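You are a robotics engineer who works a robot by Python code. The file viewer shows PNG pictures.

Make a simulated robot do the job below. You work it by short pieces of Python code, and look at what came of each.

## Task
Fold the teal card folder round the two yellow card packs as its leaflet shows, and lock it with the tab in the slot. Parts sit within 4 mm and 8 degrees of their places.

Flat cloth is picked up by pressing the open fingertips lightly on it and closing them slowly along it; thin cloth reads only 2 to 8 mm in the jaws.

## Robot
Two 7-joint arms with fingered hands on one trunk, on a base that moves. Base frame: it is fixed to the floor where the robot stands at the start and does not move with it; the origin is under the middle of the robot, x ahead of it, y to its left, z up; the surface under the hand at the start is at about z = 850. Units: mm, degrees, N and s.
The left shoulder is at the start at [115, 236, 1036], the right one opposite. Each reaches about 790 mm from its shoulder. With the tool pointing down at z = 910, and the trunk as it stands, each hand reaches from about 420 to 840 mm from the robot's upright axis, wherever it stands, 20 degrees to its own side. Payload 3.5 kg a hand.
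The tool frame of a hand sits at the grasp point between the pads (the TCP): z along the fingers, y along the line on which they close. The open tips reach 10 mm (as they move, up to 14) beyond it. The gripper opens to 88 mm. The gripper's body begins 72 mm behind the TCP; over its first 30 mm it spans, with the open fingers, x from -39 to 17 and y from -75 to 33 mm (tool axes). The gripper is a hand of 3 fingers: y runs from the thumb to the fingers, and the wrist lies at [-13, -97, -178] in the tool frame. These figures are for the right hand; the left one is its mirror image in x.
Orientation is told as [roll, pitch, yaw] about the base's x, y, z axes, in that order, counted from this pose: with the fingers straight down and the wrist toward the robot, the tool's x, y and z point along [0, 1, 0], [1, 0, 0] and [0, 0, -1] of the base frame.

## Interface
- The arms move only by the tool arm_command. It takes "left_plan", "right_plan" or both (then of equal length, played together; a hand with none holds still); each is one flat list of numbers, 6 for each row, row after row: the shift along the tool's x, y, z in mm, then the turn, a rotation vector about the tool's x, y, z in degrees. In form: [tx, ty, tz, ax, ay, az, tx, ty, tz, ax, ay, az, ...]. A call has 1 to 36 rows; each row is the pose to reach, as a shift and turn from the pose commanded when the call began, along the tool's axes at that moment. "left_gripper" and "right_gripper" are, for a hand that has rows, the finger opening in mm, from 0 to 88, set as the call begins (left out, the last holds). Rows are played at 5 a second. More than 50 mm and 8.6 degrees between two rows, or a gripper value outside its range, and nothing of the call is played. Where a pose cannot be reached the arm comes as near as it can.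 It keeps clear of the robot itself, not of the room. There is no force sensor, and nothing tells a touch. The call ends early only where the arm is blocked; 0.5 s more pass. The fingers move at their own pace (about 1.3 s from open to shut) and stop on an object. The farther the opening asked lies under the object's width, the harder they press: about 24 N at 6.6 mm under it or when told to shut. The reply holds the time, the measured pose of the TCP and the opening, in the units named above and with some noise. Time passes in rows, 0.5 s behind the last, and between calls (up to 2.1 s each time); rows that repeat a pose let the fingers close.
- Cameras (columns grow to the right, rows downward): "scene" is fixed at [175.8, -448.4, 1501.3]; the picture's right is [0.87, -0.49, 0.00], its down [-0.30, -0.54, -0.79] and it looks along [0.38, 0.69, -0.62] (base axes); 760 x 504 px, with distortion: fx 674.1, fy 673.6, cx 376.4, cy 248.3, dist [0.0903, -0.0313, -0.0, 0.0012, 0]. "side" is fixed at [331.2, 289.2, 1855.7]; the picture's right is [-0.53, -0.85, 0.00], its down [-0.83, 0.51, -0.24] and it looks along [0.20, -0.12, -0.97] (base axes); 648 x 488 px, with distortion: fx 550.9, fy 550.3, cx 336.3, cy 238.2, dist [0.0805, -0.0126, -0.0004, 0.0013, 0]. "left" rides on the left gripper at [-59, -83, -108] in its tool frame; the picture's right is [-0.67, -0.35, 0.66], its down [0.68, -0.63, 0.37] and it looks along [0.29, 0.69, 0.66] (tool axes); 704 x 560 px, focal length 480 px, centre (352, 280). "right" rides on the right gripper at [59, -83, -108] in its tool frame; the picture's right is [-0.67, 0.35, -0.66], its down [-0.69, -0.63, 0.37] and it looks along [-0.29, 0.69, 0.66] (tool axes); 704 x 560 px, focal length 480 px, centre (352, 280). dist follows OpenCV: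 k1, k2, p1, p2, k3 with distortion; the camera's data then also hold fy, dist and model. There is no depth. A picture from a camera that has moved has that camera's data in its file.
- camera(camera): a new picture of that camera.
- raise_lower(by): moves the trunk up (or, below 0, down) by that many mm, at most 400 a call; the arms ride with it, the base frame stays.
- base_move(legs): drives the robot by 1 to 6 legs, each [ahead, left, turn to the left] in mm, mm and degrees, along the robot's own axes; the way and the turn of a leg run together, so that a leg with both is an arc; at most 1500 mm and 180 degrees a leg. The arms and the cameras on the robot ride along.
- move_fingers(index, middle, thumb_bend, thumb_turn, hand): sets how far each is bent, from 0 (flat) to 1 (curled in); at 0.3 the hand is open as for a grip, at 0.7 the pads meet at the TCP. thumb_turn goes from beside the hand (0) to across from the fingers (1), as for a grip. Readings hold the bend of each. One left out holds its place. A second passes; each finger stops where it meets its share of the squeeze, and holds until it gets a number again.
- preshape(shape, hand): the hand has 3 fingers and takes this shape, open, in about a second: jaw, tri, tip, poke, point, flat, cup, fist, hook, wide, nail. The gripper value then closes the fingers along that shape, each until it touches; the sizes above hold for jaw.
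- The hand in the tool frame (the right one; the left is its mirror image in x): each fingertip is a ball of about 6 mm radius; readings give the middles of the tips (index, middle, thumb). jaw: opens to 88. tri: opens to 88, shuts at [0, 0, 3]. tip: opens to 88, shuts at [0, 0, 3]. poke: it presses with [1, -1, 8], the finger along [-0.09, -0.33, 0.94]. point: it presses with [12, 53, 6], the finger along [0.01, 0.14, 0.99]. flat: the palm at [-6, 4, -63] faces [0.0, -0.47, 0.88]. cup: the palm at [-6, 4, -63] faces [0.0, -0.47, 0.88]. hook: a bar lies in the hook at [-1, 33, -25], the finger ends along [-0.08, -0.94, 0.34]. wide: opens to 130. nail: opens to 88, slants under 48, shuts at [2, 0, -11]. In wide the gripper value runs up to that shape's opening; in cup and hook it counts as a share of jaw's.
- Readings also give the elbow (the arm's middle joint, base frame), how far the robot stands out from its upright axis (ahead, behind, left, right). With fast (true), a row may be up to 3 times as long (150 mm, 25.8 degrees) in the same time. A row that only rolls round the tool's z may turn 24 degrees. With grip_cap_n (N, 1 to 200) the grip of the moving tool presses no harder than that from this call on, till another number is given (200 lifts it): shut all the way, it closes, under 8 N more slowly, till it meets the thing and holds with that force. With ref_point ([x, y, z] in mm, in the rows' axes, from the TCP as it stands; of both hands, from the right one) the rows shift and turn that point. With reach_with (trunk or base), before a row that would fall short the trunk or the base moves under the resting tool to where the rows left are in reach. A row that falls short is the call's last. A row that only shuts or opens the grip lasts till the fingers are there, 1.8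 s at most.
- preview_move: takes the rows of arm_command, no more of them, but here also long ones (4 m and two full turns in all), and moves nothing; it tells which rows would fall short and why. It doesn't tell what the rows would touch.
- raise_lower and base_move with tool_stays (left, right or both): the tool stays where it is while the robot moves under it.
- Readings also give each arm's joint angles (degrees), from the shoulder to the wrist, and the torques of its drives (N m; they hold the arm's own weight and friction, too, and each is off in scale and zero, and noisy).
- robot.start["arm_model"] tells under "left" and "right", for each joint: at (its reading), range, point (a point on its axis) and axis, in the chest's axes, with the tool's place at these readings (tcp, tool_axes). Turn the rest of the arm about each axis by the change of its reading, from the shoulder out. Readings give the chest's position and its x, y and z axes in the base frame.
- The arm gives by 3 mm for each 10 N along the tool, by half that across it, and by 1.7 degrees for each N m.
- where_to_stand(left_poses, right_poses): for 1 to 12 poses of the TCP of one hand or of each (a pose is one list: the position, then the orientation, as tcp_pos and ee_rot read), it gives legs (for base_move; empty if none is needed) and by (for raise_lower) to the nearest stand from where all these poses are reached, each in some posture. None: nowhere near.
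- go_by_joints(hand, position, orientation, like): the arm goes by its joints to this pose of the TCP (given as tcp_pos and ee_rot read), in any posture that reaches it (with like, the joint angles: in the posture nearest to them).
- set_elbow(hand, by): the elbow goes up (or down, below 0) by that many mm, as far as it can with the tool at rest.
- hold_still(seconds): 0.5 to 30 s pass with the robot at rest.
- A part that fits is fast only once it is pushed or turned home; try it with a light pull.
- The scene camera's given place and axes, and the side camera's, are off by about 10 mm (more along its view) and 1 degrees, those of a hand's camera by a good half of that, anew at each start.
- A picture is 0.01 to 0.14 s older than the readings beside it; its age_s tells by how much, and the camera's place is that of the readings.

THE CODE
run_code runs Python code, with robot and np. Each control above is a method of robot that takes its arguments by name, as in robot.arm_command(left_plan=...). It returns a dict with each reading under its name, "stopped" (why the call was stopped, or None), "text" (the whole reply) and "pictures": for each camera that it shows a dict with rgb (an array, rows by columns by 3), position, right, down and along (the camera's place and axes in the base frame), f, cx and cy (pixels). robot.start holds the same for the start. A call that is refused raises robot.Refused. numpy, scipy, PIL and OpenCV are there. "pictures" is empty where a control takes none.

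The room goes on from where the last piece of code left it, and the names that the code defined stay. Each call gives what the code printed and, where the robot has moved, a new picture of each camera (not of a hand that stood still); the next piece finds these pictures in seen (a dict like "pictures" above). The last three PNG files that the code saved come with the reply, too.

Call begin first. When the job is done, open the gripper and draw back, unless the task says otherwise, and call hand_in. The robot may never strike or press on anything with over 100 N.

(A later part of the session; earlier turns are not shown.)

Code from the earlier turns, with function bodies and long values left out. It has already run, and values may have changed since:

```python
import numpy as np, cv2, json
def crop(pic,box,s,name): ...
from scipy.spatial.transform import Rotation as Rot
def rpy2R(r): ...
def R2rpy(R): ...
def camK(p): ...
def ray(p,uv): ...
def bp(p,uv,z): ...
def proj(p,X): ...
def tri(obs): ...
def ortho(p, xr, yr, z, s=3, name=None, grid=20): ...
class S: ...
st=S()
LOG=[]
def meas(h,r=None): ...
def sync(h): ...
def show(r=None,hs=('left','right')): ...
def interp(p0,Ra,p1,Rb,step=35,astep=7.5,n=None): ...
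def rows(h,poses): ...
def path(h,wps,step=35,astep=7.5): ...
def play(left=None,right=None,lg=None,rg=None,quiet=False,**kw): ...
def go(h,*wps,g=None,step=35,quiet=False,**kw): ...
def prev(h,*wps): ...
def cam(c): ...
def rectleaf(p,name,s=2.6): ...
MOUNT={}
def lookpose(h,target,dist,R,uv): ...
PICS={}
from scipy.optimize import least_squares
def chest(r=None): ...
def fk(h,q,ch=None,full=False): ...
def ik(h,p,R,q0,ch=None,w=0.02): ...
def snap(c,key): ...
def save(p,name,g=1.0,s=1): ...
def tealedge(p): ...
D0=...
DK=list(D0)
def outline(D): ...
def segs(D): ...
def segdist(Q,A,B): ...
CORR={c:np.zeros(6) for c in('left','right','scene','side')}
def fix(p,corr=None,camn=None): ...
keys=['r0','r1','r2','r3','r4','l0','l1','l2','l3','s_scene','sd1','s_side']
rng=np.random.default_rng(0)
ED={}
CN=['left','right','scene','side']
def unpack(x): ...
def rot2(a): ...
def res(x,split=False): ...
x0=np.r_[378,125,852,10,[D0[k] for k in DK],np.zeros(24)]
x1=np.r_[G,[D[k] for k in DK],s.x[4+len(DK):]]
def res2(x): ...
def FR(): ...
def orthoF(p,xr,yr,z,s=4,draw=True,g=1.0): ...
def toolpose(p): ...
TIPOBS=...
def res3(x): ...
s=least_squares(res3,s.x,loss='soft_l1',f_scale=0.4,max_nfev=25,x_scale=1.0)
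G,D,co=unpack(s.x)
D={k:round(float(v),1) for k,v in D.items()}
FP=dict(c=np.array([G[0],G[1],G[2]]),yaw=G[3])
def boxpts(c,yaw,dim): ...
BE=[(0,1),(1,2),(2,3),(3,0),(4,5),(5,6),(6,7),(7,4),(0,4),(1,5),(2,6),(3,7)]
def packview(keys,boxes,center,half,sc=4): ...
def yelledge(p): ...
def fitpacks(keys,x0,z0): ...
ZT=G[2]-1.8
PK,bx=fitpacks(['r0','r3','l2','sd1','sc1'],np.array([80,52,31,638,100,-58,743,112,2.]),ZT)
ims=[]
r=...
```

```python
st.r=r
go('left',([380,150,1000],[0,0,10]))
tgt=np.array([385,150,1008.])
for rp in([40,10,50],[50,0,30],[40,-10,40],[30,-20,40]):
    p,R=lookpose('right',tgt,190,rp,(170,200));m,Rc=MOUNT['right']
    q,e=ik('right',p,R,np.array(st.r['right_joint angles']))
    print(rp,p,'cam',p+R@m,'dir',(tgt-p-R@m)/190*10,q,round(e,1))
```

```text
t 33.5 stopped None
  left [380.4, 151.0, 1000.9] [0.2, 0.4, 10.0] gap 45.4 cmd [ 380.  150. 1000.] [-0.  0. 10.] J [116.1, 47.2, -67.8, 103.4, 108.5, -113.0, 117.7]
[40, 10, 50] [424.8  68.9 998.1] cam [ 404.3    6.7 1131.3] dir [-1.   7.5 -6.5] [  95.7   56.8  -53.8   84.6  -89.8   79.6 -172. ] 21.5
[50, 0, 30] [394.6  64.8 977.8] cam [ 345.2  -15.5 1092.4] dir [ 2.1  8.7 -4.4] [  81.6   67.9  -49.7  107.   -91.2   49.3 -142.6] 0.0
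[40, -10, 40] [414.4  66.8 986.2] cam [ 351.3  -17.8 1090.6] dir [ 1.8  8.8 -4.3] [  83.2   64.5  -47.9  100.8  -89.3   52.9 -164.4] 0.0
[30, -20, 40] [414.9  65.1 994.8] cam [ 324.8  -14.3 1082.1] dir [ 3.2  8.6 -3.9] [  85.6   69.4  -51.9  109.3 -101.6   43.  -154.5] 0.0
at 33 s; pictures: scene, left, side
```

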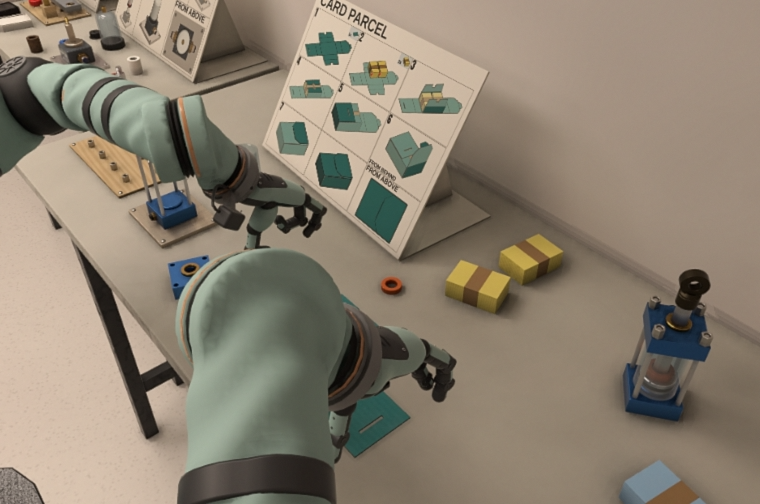

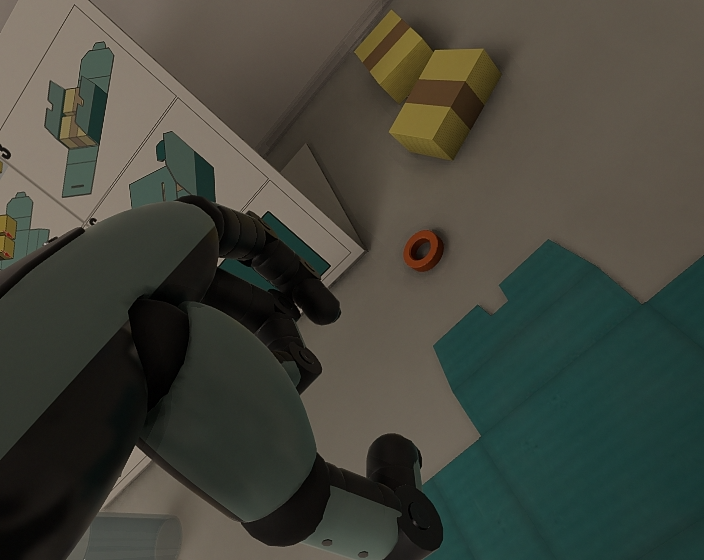

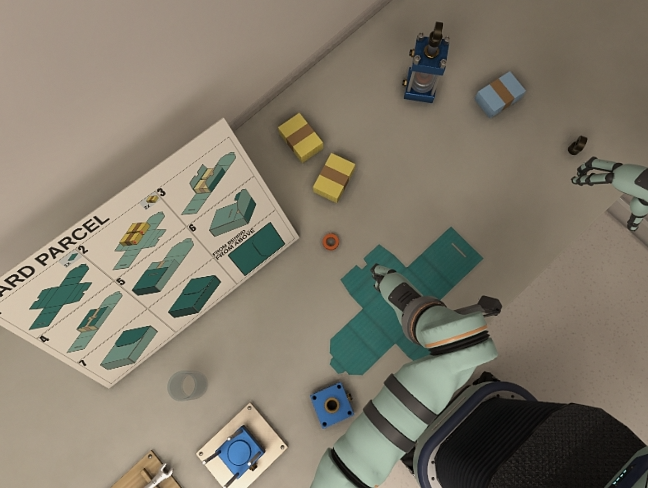

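```python
go('left',([380,150,1000],[-28,0,0]),quiet=True)
p,R=lookpose('right',[380,150,1003],180,[50,0,20],(170,200));print(p)
go('right',(p+[0,-60,30],R),(p,R))
ims=[]
for g in (46,15):
    r=play(left=[st.cmd['left']]*3,lg=g,quiet=True);print(g,r['left_fingertips'],r['left_bend'],r['left_finger_gap'])
    c=snap('right','n%d'%g);PICS['n%d'%g]['lr']=r
    im=cv2.resize(c['rgb'][40:340,0:360],None,fx=3,fy=3,interpolation=cv2.INTER_CUBIC)
    t,R=meas('left')
    for tp in r['left_fingertips']:
        X=t+R@np.array(tp);q=fix(c);u=proj(q,X);rad=6*480/((X-q['position'])@q['along'])
        cv2.circle(im,(int(u[0]*3+1),int((u[1]-40)*3+1)),int(rad*3),(0,255,0),1)
    save(im,'a%d.png'%g,1.5)
```

```text
[378.3  72.6 968.3]
t 36.9 stopped None
  right [379.6, 71.9, 969.5] [50.2, 0.2, 20.1] gap 87.9 cmd [378.3  72.6 968.3] [50.  0. 20.] J [98.3, 76.5, -73.2, 118.9, -106.1, 32.4, -105.8]
46 [[-0.7, 27.9, -9.7], [8.2, -3.0, -40.0], [-0.9, -29.4, -11.4]] [0.56, 0.93, 0.38, 1.0] 45.4
15 [[-1.8, 14.3, -9.5], [7.5, -2.9, -39.8], [-2.4, -13.9, -11.1]] [0.72, 0.93, 0.5, 1.0] 14.1
at 39 s; pictures: scene, right, left, side, a46.png, a15.png
```

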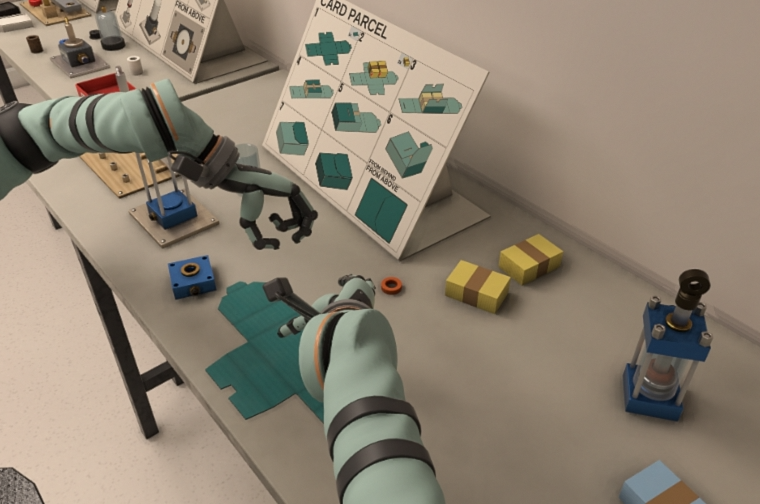

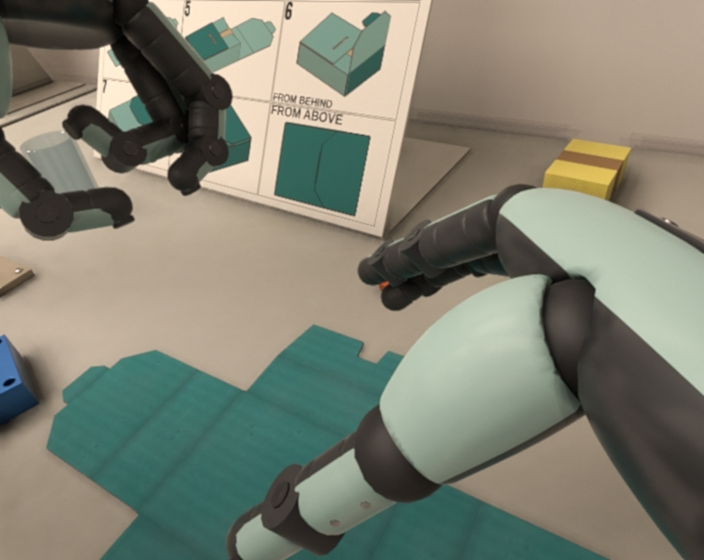

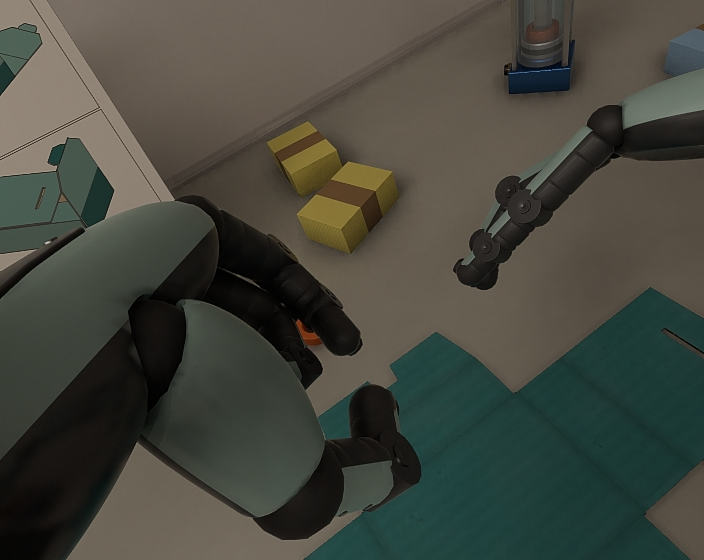

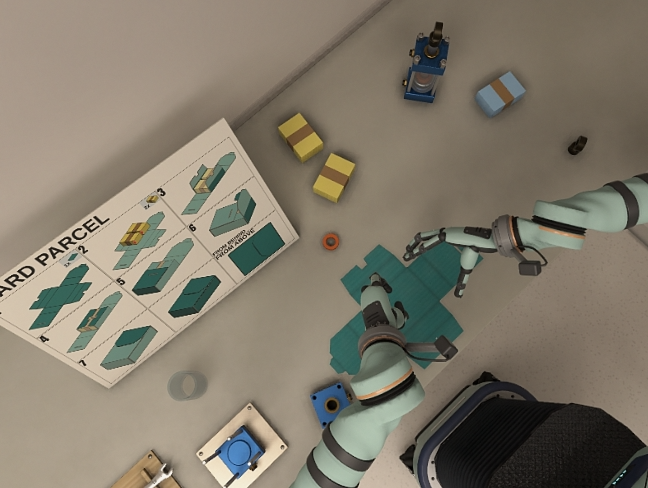

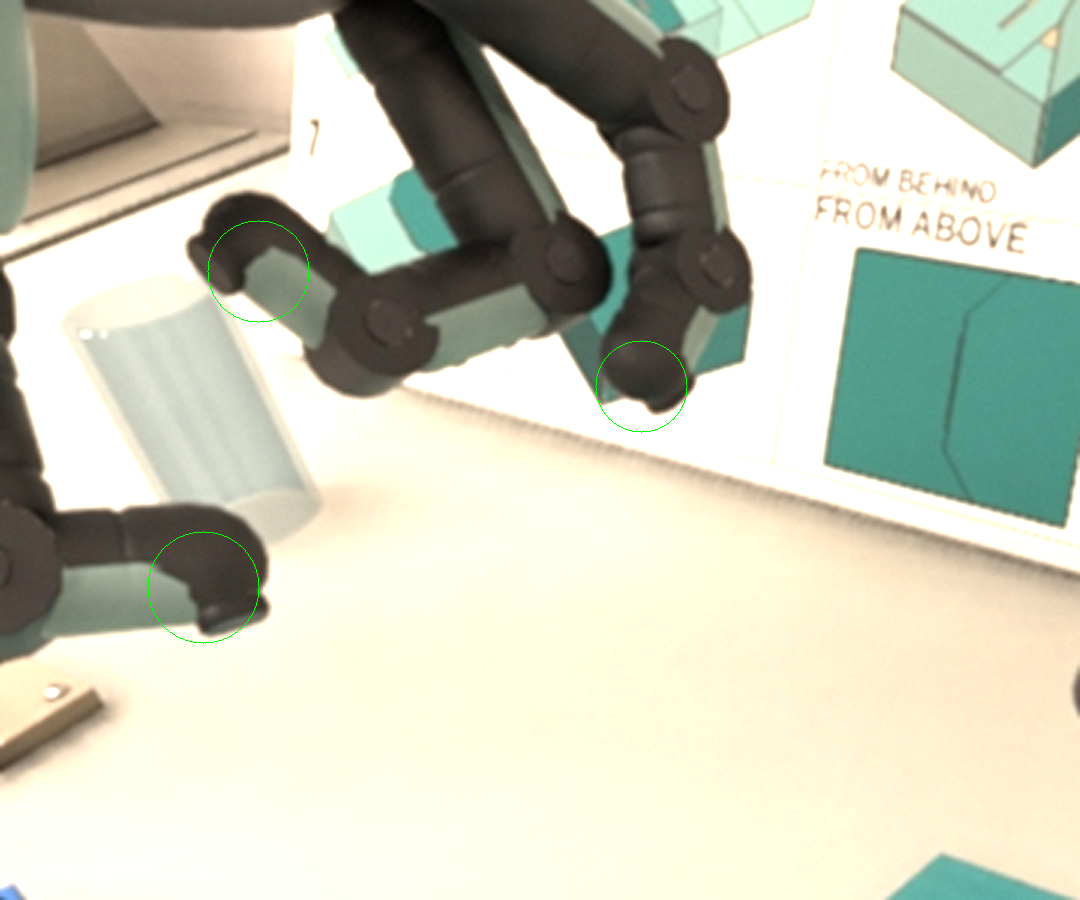

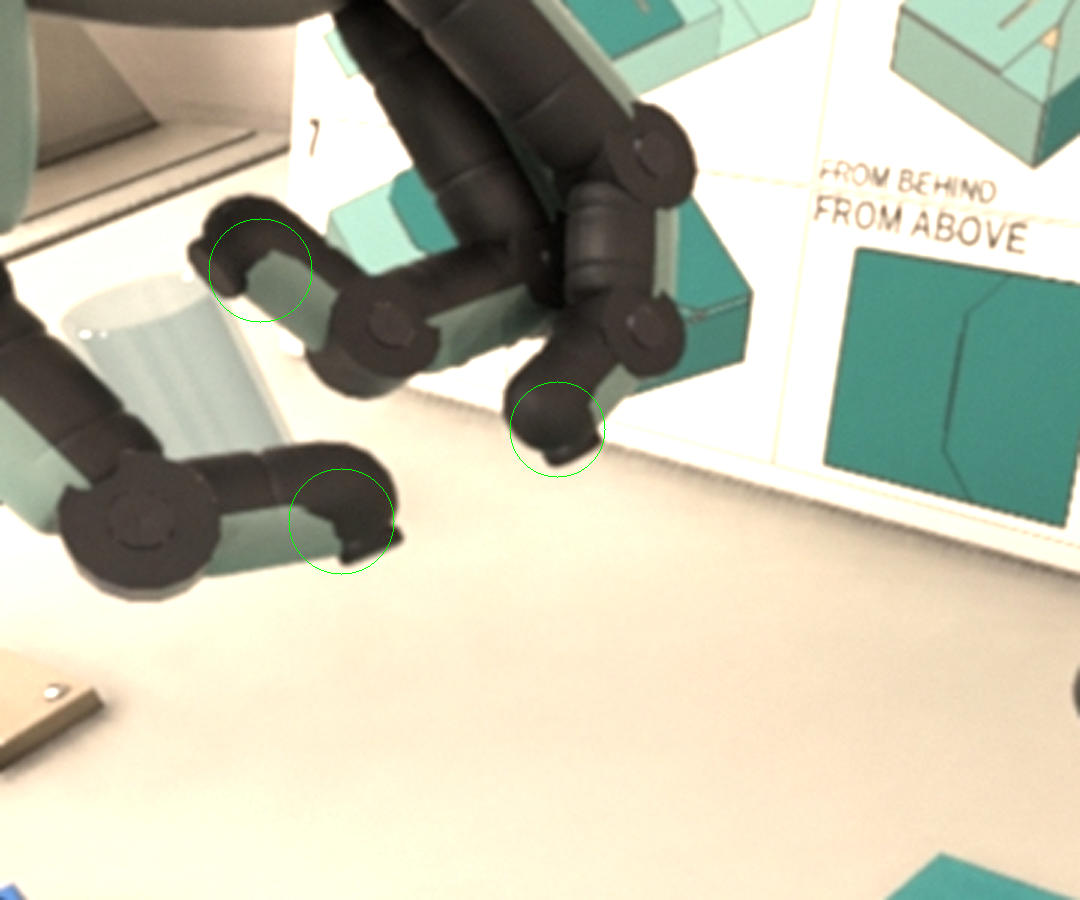

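```python
for i in range(4):
    c=cam('right')
    with np.printoptions(precision=4): print(c['position'],c['along'],c['right'])
A=[]
for i in range(8):
    r=robot.hold_still(seconds=0.5);A.append(r['right_tcp_pos']+r['right_ee_rot']+r['left_tcp_pos']+r['left_ee_rot']+r['left_joint torques'])
st.r=r
with np.printoptions(precision=2): print(np.mean(A,0),np.std(A,0))
c=snap('right','tmp');t,R=toolpose(c);print(t,R2rpy(R),st.cmd['right'][0],st.cmd['left'][0])
for k in keys:
    if k[0] in 'rl':
        t,R=toolpose(PICS[k]);print(k,t-PICS[k]['cmd'][0],PICS[k]['tcp'][0]-PICS[k]['cmd'][0],np.round(R2rpy(R)-R2rpy(PICS[k]['cmd'][1]),2).tolist())
```

```text
[ 317.1    1.3 1083.6] [ 0.5412  0.5433 -0.6418] [ 0.6468 -0.7568 -0.0951]
[ 317.1    1.3 1083.6] [ 0.5412  0.5433 -0.6418] [ 0.6468 -0.7568 -0.0951]
[ 317.1    1.3 1083.6] [ 0.5412  0.5433 -0.6418] [ 0.6468 -0.7568 -0.0951]
[ 317.1    1.3 1083.6] [ 0.5412  0.5433 -0.6418] [ 0.6468 -0.7568 -0.0951]
[ 379.2    71.7   969.8    50.2     0.1    20.1   379.6   151.2  1000.04  -28.      0.3    -0.2    12.84    4.26    6.17    0.28   -0.17    0.28   -0.06] [0.   0.   0.   0.   0.   0.   0.   0.   0.05 0.   0.   0.   0.04 0.05 0.08 0.03 0.01 0.01 0.01]
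[379.5  72.2 969.1] [50.2  0.  20.1] [378.3  72.6 968.3] [ 380.  150. 1000.]
r0 [ 0.4 -0.6  1.4] [ 0.2 -0.5  2.3] [-0.11, -0.07, 0.02]
r1 [ 1.  -1.2  0.3] [-0.8  0.2  1. ] [0.2, 0.06, 0.15]
r2 [ 0.7 -1.9  0.1] [-0.6 -0.7  0.4] [-0.07, -0.05, 0.34]
r3 [ 1.5 -3.5  0.7] [-1.  -2.4  0.4] [0.17, 0.12, -0.05]
r4 [ 0.4 -1.4  0.9] [ 0.5 -0.4  1.3] [0.0, -0.24, 0.03]
l0 [0.7 1.2 1.2] [0.2 0.4 1.3] [0.47, -0.09, 0.21]
l1 [ 0.4 -0.1  1.2] [-0.2 -0.3  1.3] [0.03, -0.06, -0.1]
l2 [-0.5  1.   1.8] [-0.9 -0.9  0.9] [0.13, 0.3, -0.0]
l3 [-0.3  1.4  2.6] [-0.  -0.3  1.7] [0.28, 0.15, 0.06]
at 43 s; pictures: scene, side
```

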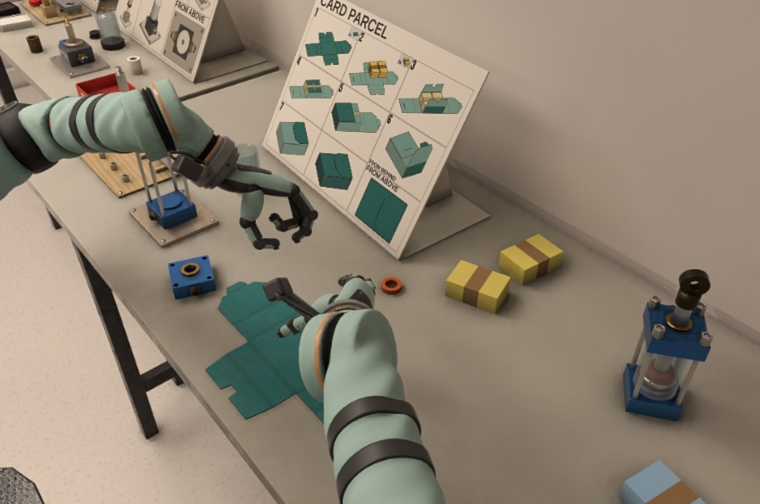

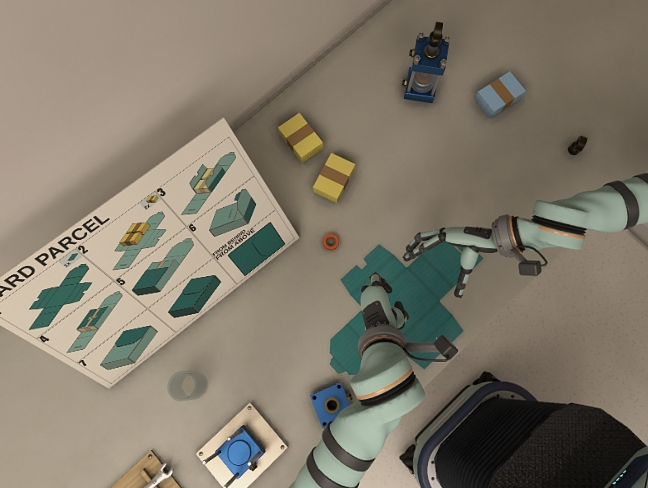

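```python
hk=[k for k in keys if k[0] in 'rl']
NB=4+len(DK)+24
def fix2(p,co,dx):
    q=fix(p,co);K,d,Rc,c=camK(q);q['position']=c+dx[:3]
    q['right'],q['down'],q['along']=Rc@Rot.from_rotvec(np.radians(dx[3:])).as_matrix().T;return q
ED2={k:ED[k][:220] for k in keys}
tl,Rl=meas('left')
XO=[(tl+Rl@np.array(tp),(u/3-0.33,v/3+40-0.33)) for tp,(u,v) in zip(PICS['n15']['lr']['left_fingertips'],[(551,412),(252,250),(347,498)])]
def res4(x):
    g,Dd,co=unpack(x[:NB]);dxs=dict(zip(hk+['n15'],x[NB:].reshape(-1,6)));A,B=segs(Dd);o=[]
    for k in keys:
        Q=bp(fix2(PICS[k],co,dxs.get(k,np.zeros(6))),ED2[k],g[2])[:,:2]
        e=segdist((Q-g[:2])@rot2(g[3]),A,B)
        e=np.sign(e)*np.sqrt(np.log1p((e/0.4)**2))*0.4
        o.append(e/(0.6 if k[0]!='s' else 1.0))
    for c in CN: o.append(co[c]/np.array([6,6,6,.6,.6,.6] if c in('left','right') else [10,10,15,1,1,1]))
    for k in hk: o.append(dxs[k]/np.array([.6,.6,.6,.15,.15,.15]))
    o.append(dxs['n15']/np.array([.9,.9,.9,.2,.2,.2]))
    for k,tp,uv in TIPOBS:
        t,R=toolpose(PICS[k]);o.append((proj(fix(PICS[k],co),t+R@np.array(tp))-uv)/1.5)
    for X,uv in XO: o.append((proj(fix2(PICS['n15'],co,dxs['n15']),X)-uv)/2.5)
    o.append([(Dd['t3']-160)/3,(Dd['w4']-9)/3])
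    return np.concatenate(o)
s4=least_squares(res4,np.r_[s.x,np.zeros(6*len(hk)+6)],max_nfev=14)
G,D,co=unpack(s4.x[:NB]);CORR.update(co);D={k:round(float(v),1) for k,v in D.items()}
with np.printoptions(precision=2):
    print(G,D,co);print(s4.x[NB:].reshape(-1,6));print(res4(s4.x)[-16:])
    print(np.sqrt(np.diag(np.linalg.inv(s4.jac.T@s4.jac)))[:4])
FP=dict(c=np.array([G[0],G[1],G[2]]),yaw=G[3])
ZT=G[2]-1.8
PK,bx=fitpacks(['r0','r3','l2','sd1','sc1'],PK,ZT);print(PK)
```

```text
[369.84 123.68 852.81  10.33] {'a': 55.4, 'b': 41.9, 'b2': 74.8, 'b3': 109.0, 'a3': 49.4, 'n': 8.0, 'b4': 96.1, 'c1': 172.5, 's1': 148.5, 's2': 152.6, 's3': 17.3, 't1': 136.7, 't2': 153.2, 'w2': 25.5, 'w3': 15.8, 't3': 159.6, 'w4': 10.4, 't4': 166.7} {'left': array([-4.66, -3.25, -3.11, -0.18, -0.14, -0.38]), 'right': array([ 2.07, -0.12, -4.76, -0.73, -0.11, -0.3 ]), 'scene': array([ -7.05,  -6.37, -16.03,   1.01,  -0.03,  -0.18]), 'side': array([-0.78, -2.36, -4.08, -0.05, -0.29, -0.65])}
[[ 0.17 -0.32 -0.58 -0.02 -0.03 -0.05]
 [-0.82  0.02  0.66 -0.03 -0.03  0.08]
 [-0.    0.45  0.32  0.1  -0.07 -0.02]
 [ 0.12  0.62  0.01  0.02  0.05  0.16]
 [ 0.35  0.44 -0.13  0.01  0.   -0.03]
 [ 0.01 -0.1   0.25 -0.03 -0.02 -0.02]
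 [-0.34 -0.09  0.38 -0.    0.02 -0.01]
 [ 0.46 -0.26 -0.79 -0.01 -0.01 -0.08]
 [ 0.07 -0.77 -0.17 -0.11 -0.02 -0.03]
 [-0.   -0.2  -0.37 -0.06  0.04 -0.03]]
[ 0.76  0.82 -0.85  0.27 -0.69  1.61 -0.01 -0.39  0.58 -0.08  0.92  0.05 -1.22  0.39 -0.14  0.47]
[0.66 0.41 1.02 0.17]
[ 77.1  50.8  29.5 639.1  98.2 -59.4 742.5 108.6   4.6]
at 43 s; pictures: none, as the robot has not moved
```

```python
st.cmd['right']=(st.cmd['right'][0]+[0,-0.6,1.0],st.cmd['right'][1]);st.cmd['left']=(st.cmd['left'][0]+[0,0,1.0],st.cmd['left'][1])
go('right',([380,-40,1000],[10,0,10]),quiet=True)
go('left',([370,170,1000],[0,0,-40]),quiet=True)
for h in('left','right'):
    r=robot.preshape(shape='wide',hand=h);st.r=r;print(r[h+'_fingertips'],r[h+'_finger_gap'])
play(left=[st.cmd['left']]*3,right=path('right',[([380,-40,1000],[0,0,5])]),lg=104,rg=104)
print(st.r['left_fingertips'],st.r['right_fingertips'])
r=robot.where_to_stand(left_poses=[[639,98,867,0,0,-59.4],[639,98,950,0,0,-59.4]],right_poses=[[742,108,867,0,0,4.6],[742,108,950,0,0,4.6]]);print(r['text'])
cp,cR=chest()
for adv in(130,160,180):
    ch=(cp+adv*np.array([.984,.176,0]),cR)
    for z in(867,960):
        print(adv,ik('left',np.array([639,98,z]),rpy2R([0,0,-59.4]),np.array(st.r['left_joint angles']),ch),ik('right',np.array([742,108,z]),rpy2R([0,0,4.6]),np.array(st.r['right_joint angles']),ch))
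```

```text
[[-2.8, 69.0, -11.0], [9.4, 68.0, -10.4], [0.7, -69.7, -10.7]] 127.6
[[4.9, 71.1, -12.8], [-8.5, 68.9, -10.0], [0.6, -70.5, -11.8]] 128.0
t 50.1 stopped None
  left [369.1, 170.5, 999.5] [-0.1, 0.3, -40.0] gap 107.9 cmd [ 370.  170. 1000.] [  0.   0. -40.] J [96.9, 52.5, -46.0, 103.1, 112.0, -95.0, 50.3]
  right [379.4, -40.7, 999.7] [0.1, 0.0, 5.3] gap 107.2 cmd [ 380.  -40. 1000.] [0. 0. 5.] J [130.1, 76.5, -89.3, 122.6, -126.7, 92.8, -126.6]
[[-4.9, 57.2, -2.4], [10.3, 58.1, -1.8], [0.0, -60.4, -5.0]] [[5.3, 56.8, -1.7], [-8.4, 58.8, -1.9], [0.0, -59.7, -4.8]]
legs: [[300.0, 0.0, 0.0]]
by: 100.0
130 (array([ 97.8,  16.2, -47.4,  42.3, 104.8, -79.7,  -7.7]), np.float64(0.04324048662543274)) (array([ 109. ,   25.3,  -87.3,   36.7, -122. ,   67.9, -151. ]), np.float64(0.0643714090376022))
130 (array([107.8,  16.6, -44.2,  37. , 110.8, -89.5,  -3.5]), np.float64(0.056168734005647675)) (array([ 117.3,   24.7,  -85.6,   29.8, -119. ,   76.8, -162.2]), np.float64(0.1010516271345008))
160 (array([ 93.6,  21.3, -48.8,  58.2, 102.4, -80.3,   2.6]), np.float64(0.02219708843755143)) (array([ 110. ,   33.7,  -89.9,   55.5, -126.4,   70.2, -139.7]), np.float64(0.028001107655738027))
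160 (array([103. ,  22.1, -45.4,  54.6, 109.7, -90.2,   7.6]), np.float64(0.025536804993632457)) (array([ 118.4,   34.7,  -88.4,   51.6, -121.9,   78.4, -149.8]), np.float64(0.03599509656275091))
180 (array([ 91.7,  23.8, -49.6,  66.4, 101.1, -80.6,   8.2]), np.float64(0.016310347515568663)) (array([ 110.6,   37.5,  -90.9,   64.5, -129. ,   71.7, -134.4]), np.float64(0.01945676374130745))
180 (array([101.1,  24.7, -46. ,  63.2, 109.3, -90.4,  13.2]), np.float64(0.018267715629881814)) (array([ 119.2,   38.9,  -89.3,   61.2, -123.5,   79.5, -144.4]), np.float64(0.02516706269319382))
at 50 s; pictures: scene, right, left, side
```

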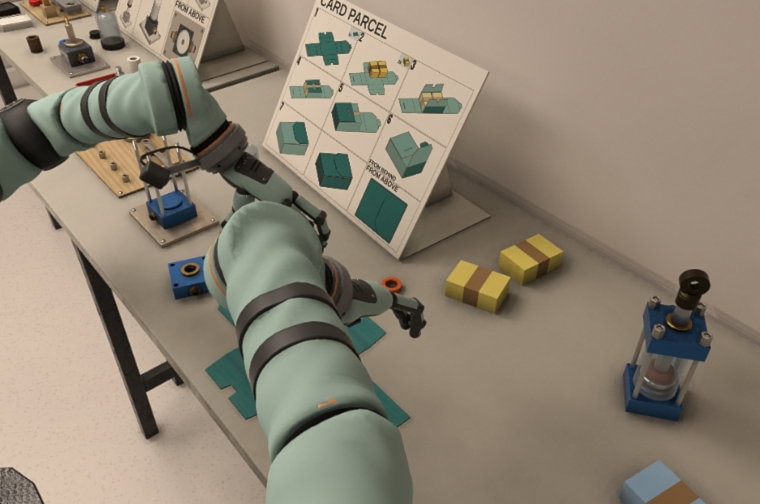

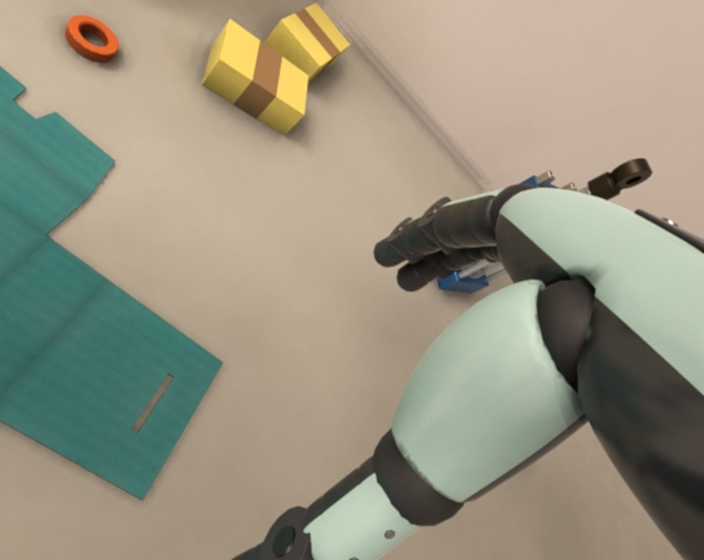

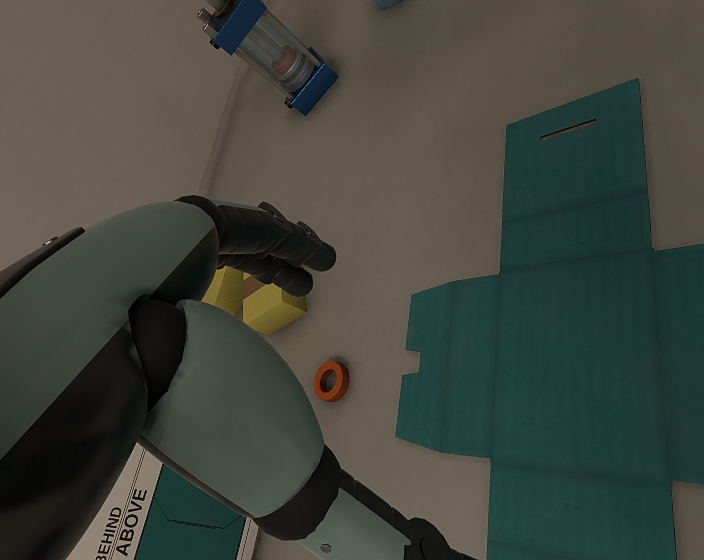

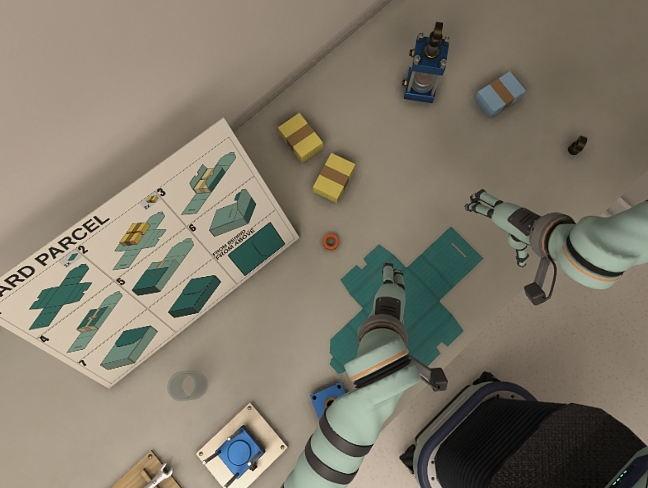

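```python
sc=fix(PICS['sc1']);sd=fix(PICS['sd1'])
a=cv2.resize(PICS['s_side']['rgb'][370:488,180:370],None,fx=4,fy=4,interpolation=cv2.INTER_CUBIC)
b=cv2.resize(PICS['sd1']['rgb'][370:488,180:370],None,fx=4,fy=4,interpolation=cv2.INTER_CUBIC)
print(bp(sd,[(250,403),(288,452),(196,456)],ZT+6))
print(bp(sc,[(129,211),(163,249),(218,222)],ZT+6))
# rods stand on the corners of the blue block
for uv in[(152,160),(137,143),(181,142),(161,131)]:
    print(uv,[bp(sc,uv,z) for z in(970,990,1010,1030)])
print('cap',tri([(sc,(190,269)),(sd,(331,404))]),'ring',tri([(sc,(392,284)),(sd,(331,241))]),'cyl top',tri([(sc,(694,280)),(sd,(438,27))]))
ch=(cp+160*np.array([.984,.176,0]),cR)
q,e=ik('left',np.array([639,98,867]),rpy2R([0,0,-59.4]),np.array(st.r['left_joint angles']),ch);print(fk('left',q,ch,True)[2])
print(st.r['left_elbow'])
```

```text
[[369.3 440.7 857. ]
 [266.4 426.  857. ]
 [345.4 559.  857. ]]
[[253.7 537.2 857. ]
 [274.1 412.2 857. ]
 [369.9 437.4 857. ]]
(152, 160) [array([300.7, 482.7, 970. ]), array([295.7, 448.5, 990. ]), array([ 290.8,  414.2, 1010. ]), array([ 285.8,  380. , 1030. ])]
(137, 143) [array([294. , 543.5, 970. ]), array([289.3, 507.1, 990. ]), array([ 284.6,  470.6, 1010. ]), array([ 279.9,  434.1, 1030. ])]
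(181, 142) [array([354.4, 514. , 970. ]), array([347.5, 478.6, 990. ]), array([ 340.6,  443.2, 1010. ]), array([ 333.6,  407.8, 1030. ])]
(161, 131) [array([336.9, 563.1, 970. ]), array([330.6, 525.9, 990. ]), array([ 324.4,  488.7, 1010. ]), array([ 318.1,  451.5, 1030. ])]
cap (array([292.3, 322.9, 876.2]), [array([ 0.4, -0.1]), array([0.1, 0.3])]) ring (array([537.7, 167.5, 859.4]), [array([-0.3,  0.1]), array([-0.1, -0.3])]) cyl top (array([ 710. , -153.1, 1043.8]), [array([ 2.3, -0.9]), array([-0.1,  1.5])])
[array([  59.4,  243.9, 1028.7]), array([  73.1,  308.4, 1042.5]), array([ 159.3,  328.1, 1024.1]), array([368.6, 349.1, 992.2]), array([ 455.8,  310.2, 1001.6]), array([ 600.6,  187.9, 1044.9]), array([ 617.4,  159.3, 1000.9])]
[156.9, 463.0, 1060.9]
at 50 s; pictures: none, as the robot has not moved
```

```python
go('right',([340,-140,1010],[0,0,5]),quiet=True)
go('left',([481,70,970],[0,0,-59.4]));print(st.r['left_elbow'])
def base(legs,**kw):
    x0=np.array(st.r['robot x, y, heading']);r=robot.base_move(legs=legs,**kw);st.r=r
    r=robot.hold_still(seconds=0.5) if 0 else r
    x1=np.array(r['robot x, y, heading']);print('base',x1,r['stopped'])
    for h in('left','right'): sync(h)
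    return r
if st.r['left_elbow'][1]<370:
    base([[160,0,0]]);show();print(st.r['left_elbow'])
```

```text
t 52.9 stopped None
  left [479.7, 71.6, 970.3] [-0.3, 0.0, -59.5] gap 102.2 cmd [481.  70. 970.] [  0.    0.  -59.4] J [104.1, 22.3, -44.6, 55.1, 110.6, -92.1, 9.1]
[214.0, 313.8, 1049.9]
base [-5.8 60.5 10. ] None
t 55.0 stopped None
  left [637.1, 97.1, 969.2] [-0.2, 0.1, -59.4] gap 102.2 cmd [637.1  97.1 969.2] [ -0.2   0.1 -59.4] J [104.1, 22.4, -44.6, 55.3, 110.5, -92.0, 9.3]
  right [496.6, -111.6, 1010.6] [0.3, -0.1, 5.5] gap 103.0 cmd [ 496.6 -111.6 1010.6] [ 0.3 -0.1  5.5] J [130.8, 99.5, -87.5, 134.4, -122.0, 92.9, -138.3]
[371.9, 341.9, 1050.5]
at 55 s; pictures: scene, right, left, side
```

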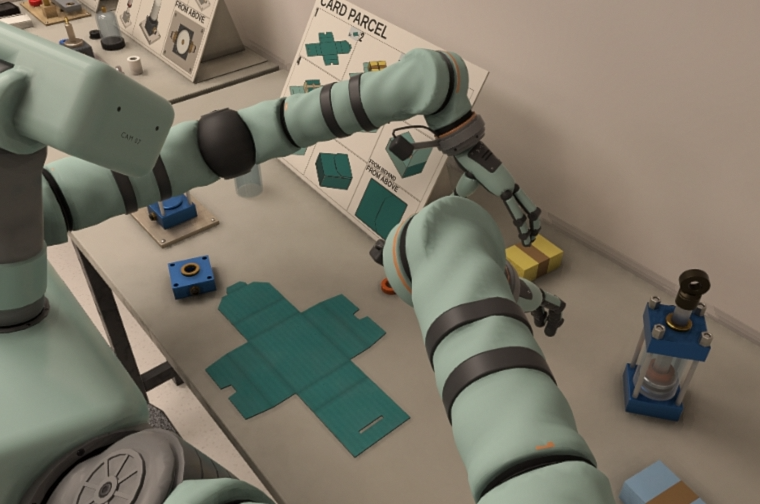

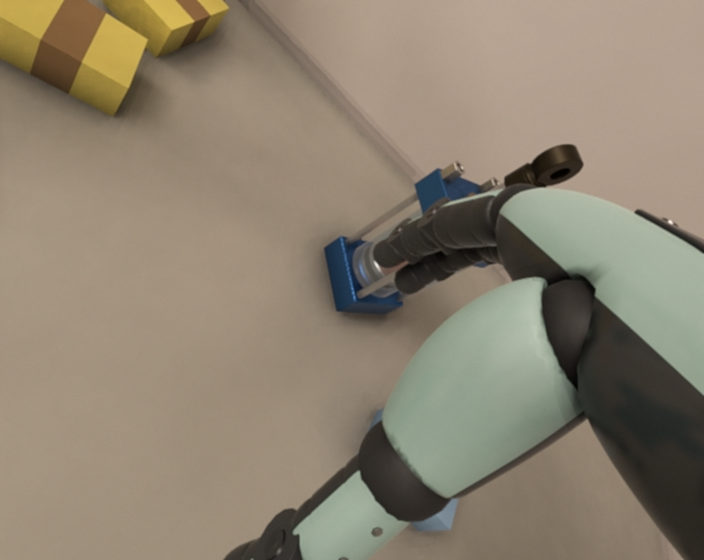

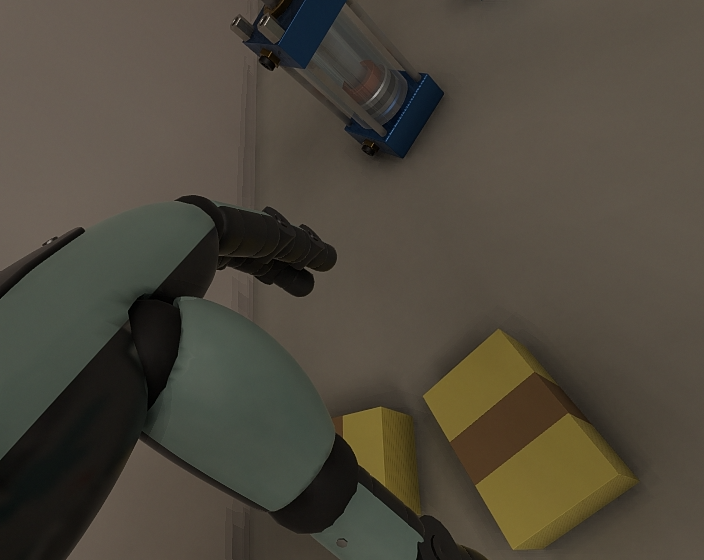

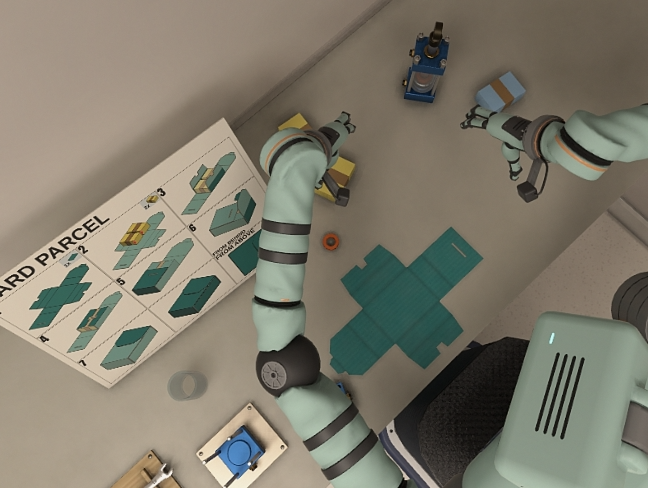

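```python
c=snap('left','pk1');q=fix(c)
T=bp(q,[(499,329),(423,397),(514,550),(598,487)][:3],ZT+29.5);print(T,(T[0]+T[2])/2,np.degrees(np.arctan2(*(T[1]-T[2])[1::-1])),np.linalg.norm(T[1]-T[2]),np.linalg.norm(T[1]-T[0]))
def overlay(p,polys,name=None,g=1.0,s=1,box=None,cols=None):
    q=fix(p);x0,y0,x1,y1=box or (0,0,p['rgb'].shape[1],p['rgb'].shape[0])
    im=cv2.resize(p['rgb'][y0:y1,x0:x1],None,fx=s,fy=s,interpolation=cv2.INTER_CUBIC);im=np.clip(im*float(g),0,255).astype(np.uint8)
    for i,pl in enumerate(polys):
        uv=(proj(q,pl).reshape(-1,2)-[x0,y0]+.5)*s-.5
        cv2.polylines(im,[np.round(uv*8).astype(np.int32)],True,cols[i] if cols else (255,0,0),1,cv2.LINE_AA,3)
    if name: save(im,name)
    return im
def boxpolys(b): return [b[:4],b[4:]]+[b[[i,i+4]] for i in range(4)]
go('left',([639,98,905],[0,0,-59.4]),g=102);print(st.r['left_elbow'])
c2=snap('left','pk1b')
save(np.hstack([overlay(c,boxpolys(bx[0]),g=1.6,box=(300,200,704,560),s=1.5),overlay(c2,boxpolys(bx[0]),g=1.6,box=(300,200,704,560),s=1.5)]),'a.png')
```

```text
[[634.9  53.2 880.5]
 [678.6  79.7 880.5]
 [638.9 144.8 880.5]] [636.9  99.  880.5] -58.60281949227298 76.25281492801358 51.122480913100034
t 56.0 stopped None
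  left [638.6, 98.6, 904.8] [-0.2, 0.1, -59.4] gap 104.5 cmd [639.  98. 905.] [  0.    0.  -59.4] J [96.9, 21.6, -45.8, 58.4, 104.5, -85.9, 6.2]
[370.7, 347.7, 1011.7]
at 56 s; pictures: scene, left, side, a.png
```

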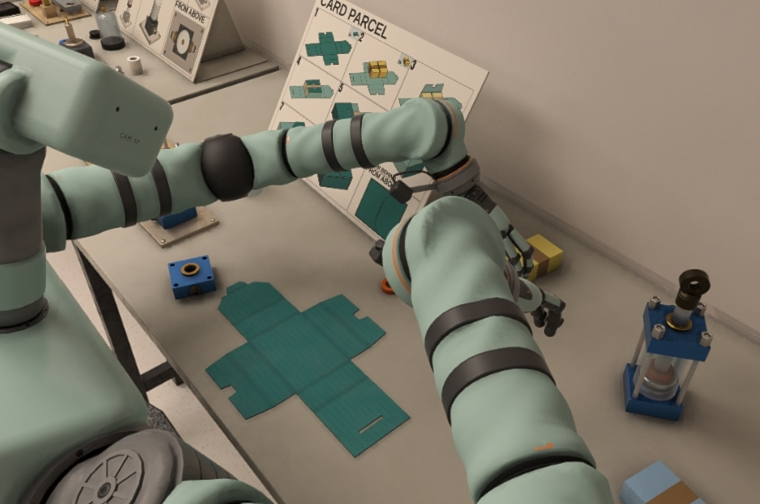

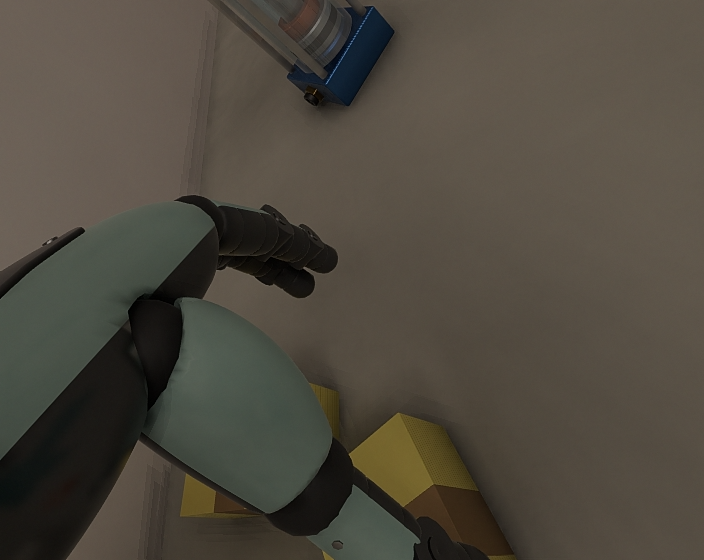

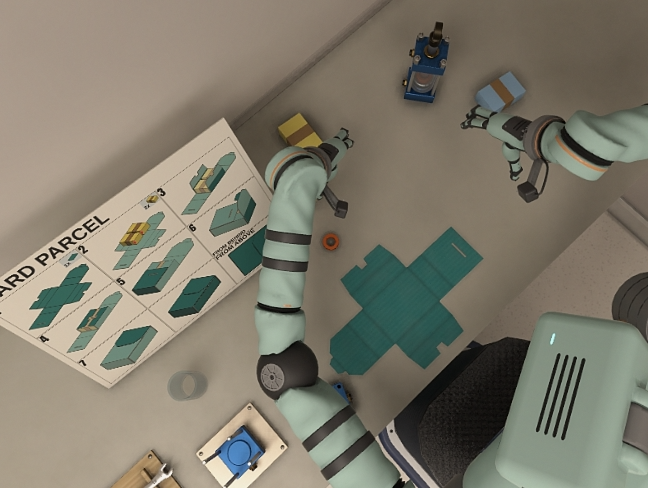

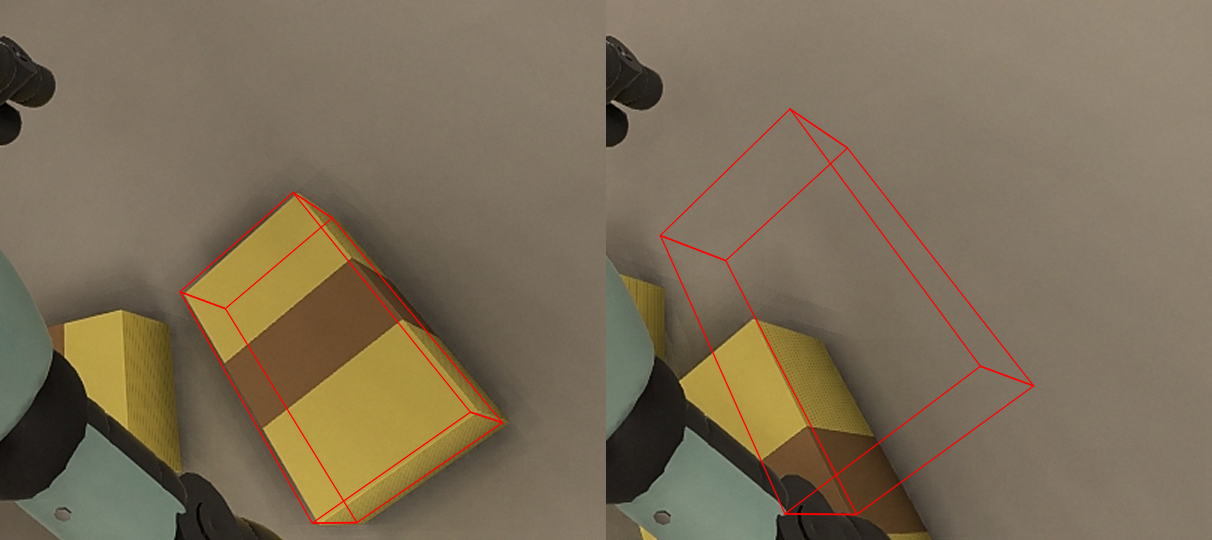

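```python
print(c['position'],c2['position'],c['along'],c2['along'])
print(bp(fix(c),(402,157),ZT),bp(fix(c2),(348,106),ZT))
print(bp(fix(c),(382,407),ZT+29.5),bp(fix(c2),(310,384),ZT+29.5))
print(bp(fix(c2),[(400,413),(350,453),(447,424),(436,485)],ZT+29.5), bp(fix(c2),(447,424),ZT))
c3=snap('left','pk1c');d=snap('side','tmp')
save(np.hstack([overlay(c3,boxpolys(bx[0])+boxpolys(bx[1]),g=1.6,s=1.2),overlay(d,boxpolys(bx[0])+boxpolys(bx[1]),s=4,box=(240,90,380,258))]),'a.png')
print(LOG[-1])
```

```text
[ 545.2  139.9 1079. ] [ 546.8  142.  1014.3] [ 0.6 -0.5 -0.7] [ 0.6 -0.5 -0.7]
[ 709.6 -114.   851. ] [ 709.7 -110.9  851. ]
[704.6  81.6 880.5] [694.9  87.5 880.5]
[[648.  104.7 880.5]
 [670.8 116.7 880.5]
 [629.5 110.2 880.5]
 [634.5 128.3 880.5]] [646.7 103.8 851. ]
time_s: 56.0
left_tcp_pos: [638.6, 98.6, 904.8]
left_ee_rot: [-0.2, 0.1, -59.4]
left_finger_gap: 104.5
left_shape: wide
left_bend: [0.26, 0.25, 0.02, 1.0]
left_fingertips: [[-4.8, 56.4, -2.4], [9.3, 58.1, -1.1], [-0.1, -57.2, -3.7]]
left_joint angles: [96.9, 21.6, -45.8, 58.4, 104.5, -85.9, 6.2]
left_joint torques: [16.84, 3.73, 5.2, 2.55, 0.27, 0.35, -0.08]
left_elbow: [370.7, 347.7, 1011.7]
right_tcp_pos: [496.5, -111.8, 1010.5]
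right_ee_rot: [0.3, -0.1, 5.5]
right_finger_gap: 103.0
right_shape: wide
right_bend: [0.25, 0.25, 0.01, 0.99]
right_fingertips: [[5.3, 56.8, -1.7], [-8.8, 58.8, -1.5], [-0.1, -58.3, -2.8]]
right_joint angles: [130.8, 99.5, -87.5, 134.3, -122.0, 92.8, -138.3]
right_joint torques: [5.46, -2.27, 5.72, -2.62, -0.38, -0.26, 0.12]
right_elbow: [279.6, -396.1, 1166.5]
left joints allow a turn about the tool's z of: [30.0, -120.0]
trunk travel left (down, up): [-124.0, 330.0]
robot x, y, heading: [-6.0, 60.5, 10.0]
stands out: [681.0, 248.0, 303.0, 570.0]
chest position: [54.0, 68.0, 1038.0]
chest axes: [[0.9432, 0.1683, -0.2865], [-0.1753, 0.9845, 0.0013], [0.2823, 0.049, 0.9581]]
at 56 s; pictures: a.png
```

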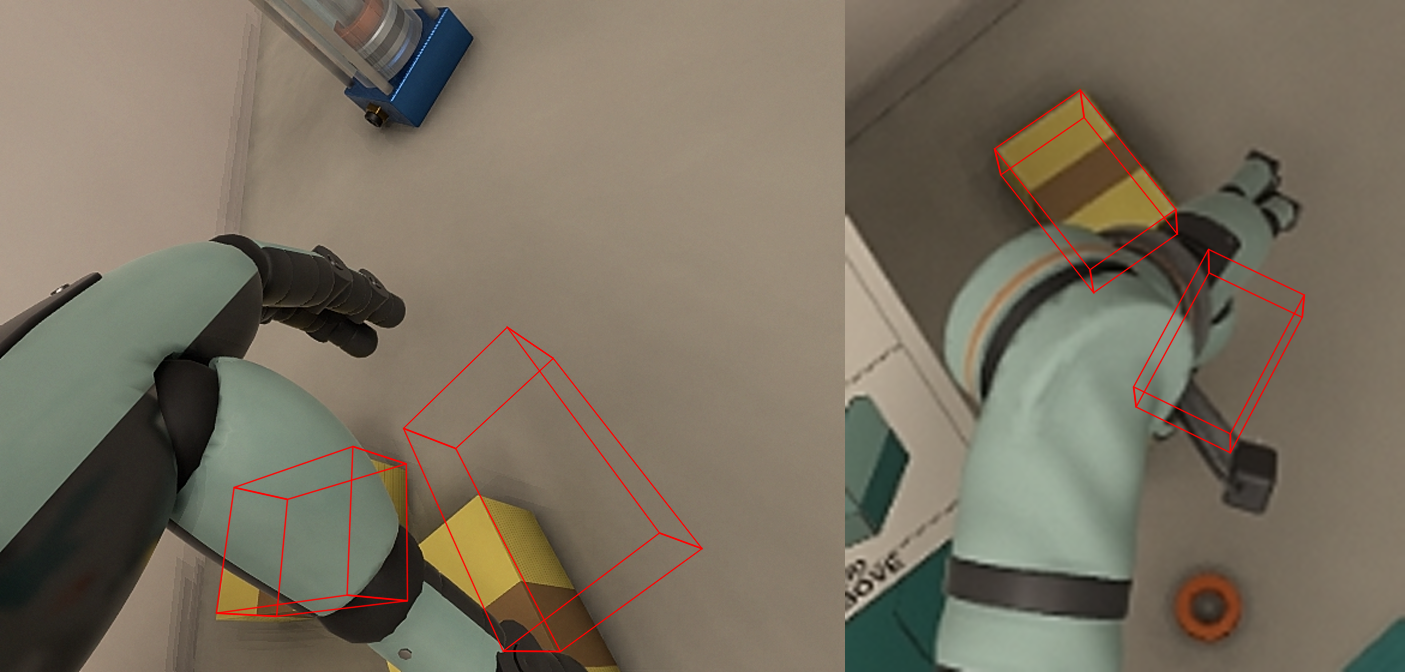

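```python
go('left',([630,98,970],None),quiet=True);snap('left','pk1d')
go('left',([590,130,975],[0,0,28]));print(st.r['left_elbow'])
snap('left','pk1e');snap('side','sd2');snap('scene','sc2')
PK0=PK.copy();PK0[3:6]=[652.5,150.5,-62]
PK,bx=fitpacks(['pk1d','pk1e','sd2'],PK0,ZT);print(PK)
save(np.hstack([overlay(PICS[k],boxpolys(bx[0])+boxpolys(bx[1]),g=1.6) for k in('pk1d','pk1e')]),'a.png')
```

```text
t 59.6 stopped None
  left [590.5, 132.0, 973.7] [0.0, 0.1, 28.0] gap 104.5 cmd [590. 130. 975.] [ 0.  0. 28.] J [119.4, 29.9, -74.5, 81.1, 107.8, -118.8, 132.5]
[360.2, 347.4, 1130.6]
[ 77.2  51.   27.9 653.4 148.6 -60.5 743.  109.2   3.9]
at 60 s; pictures: scene, left, side, a.png
```

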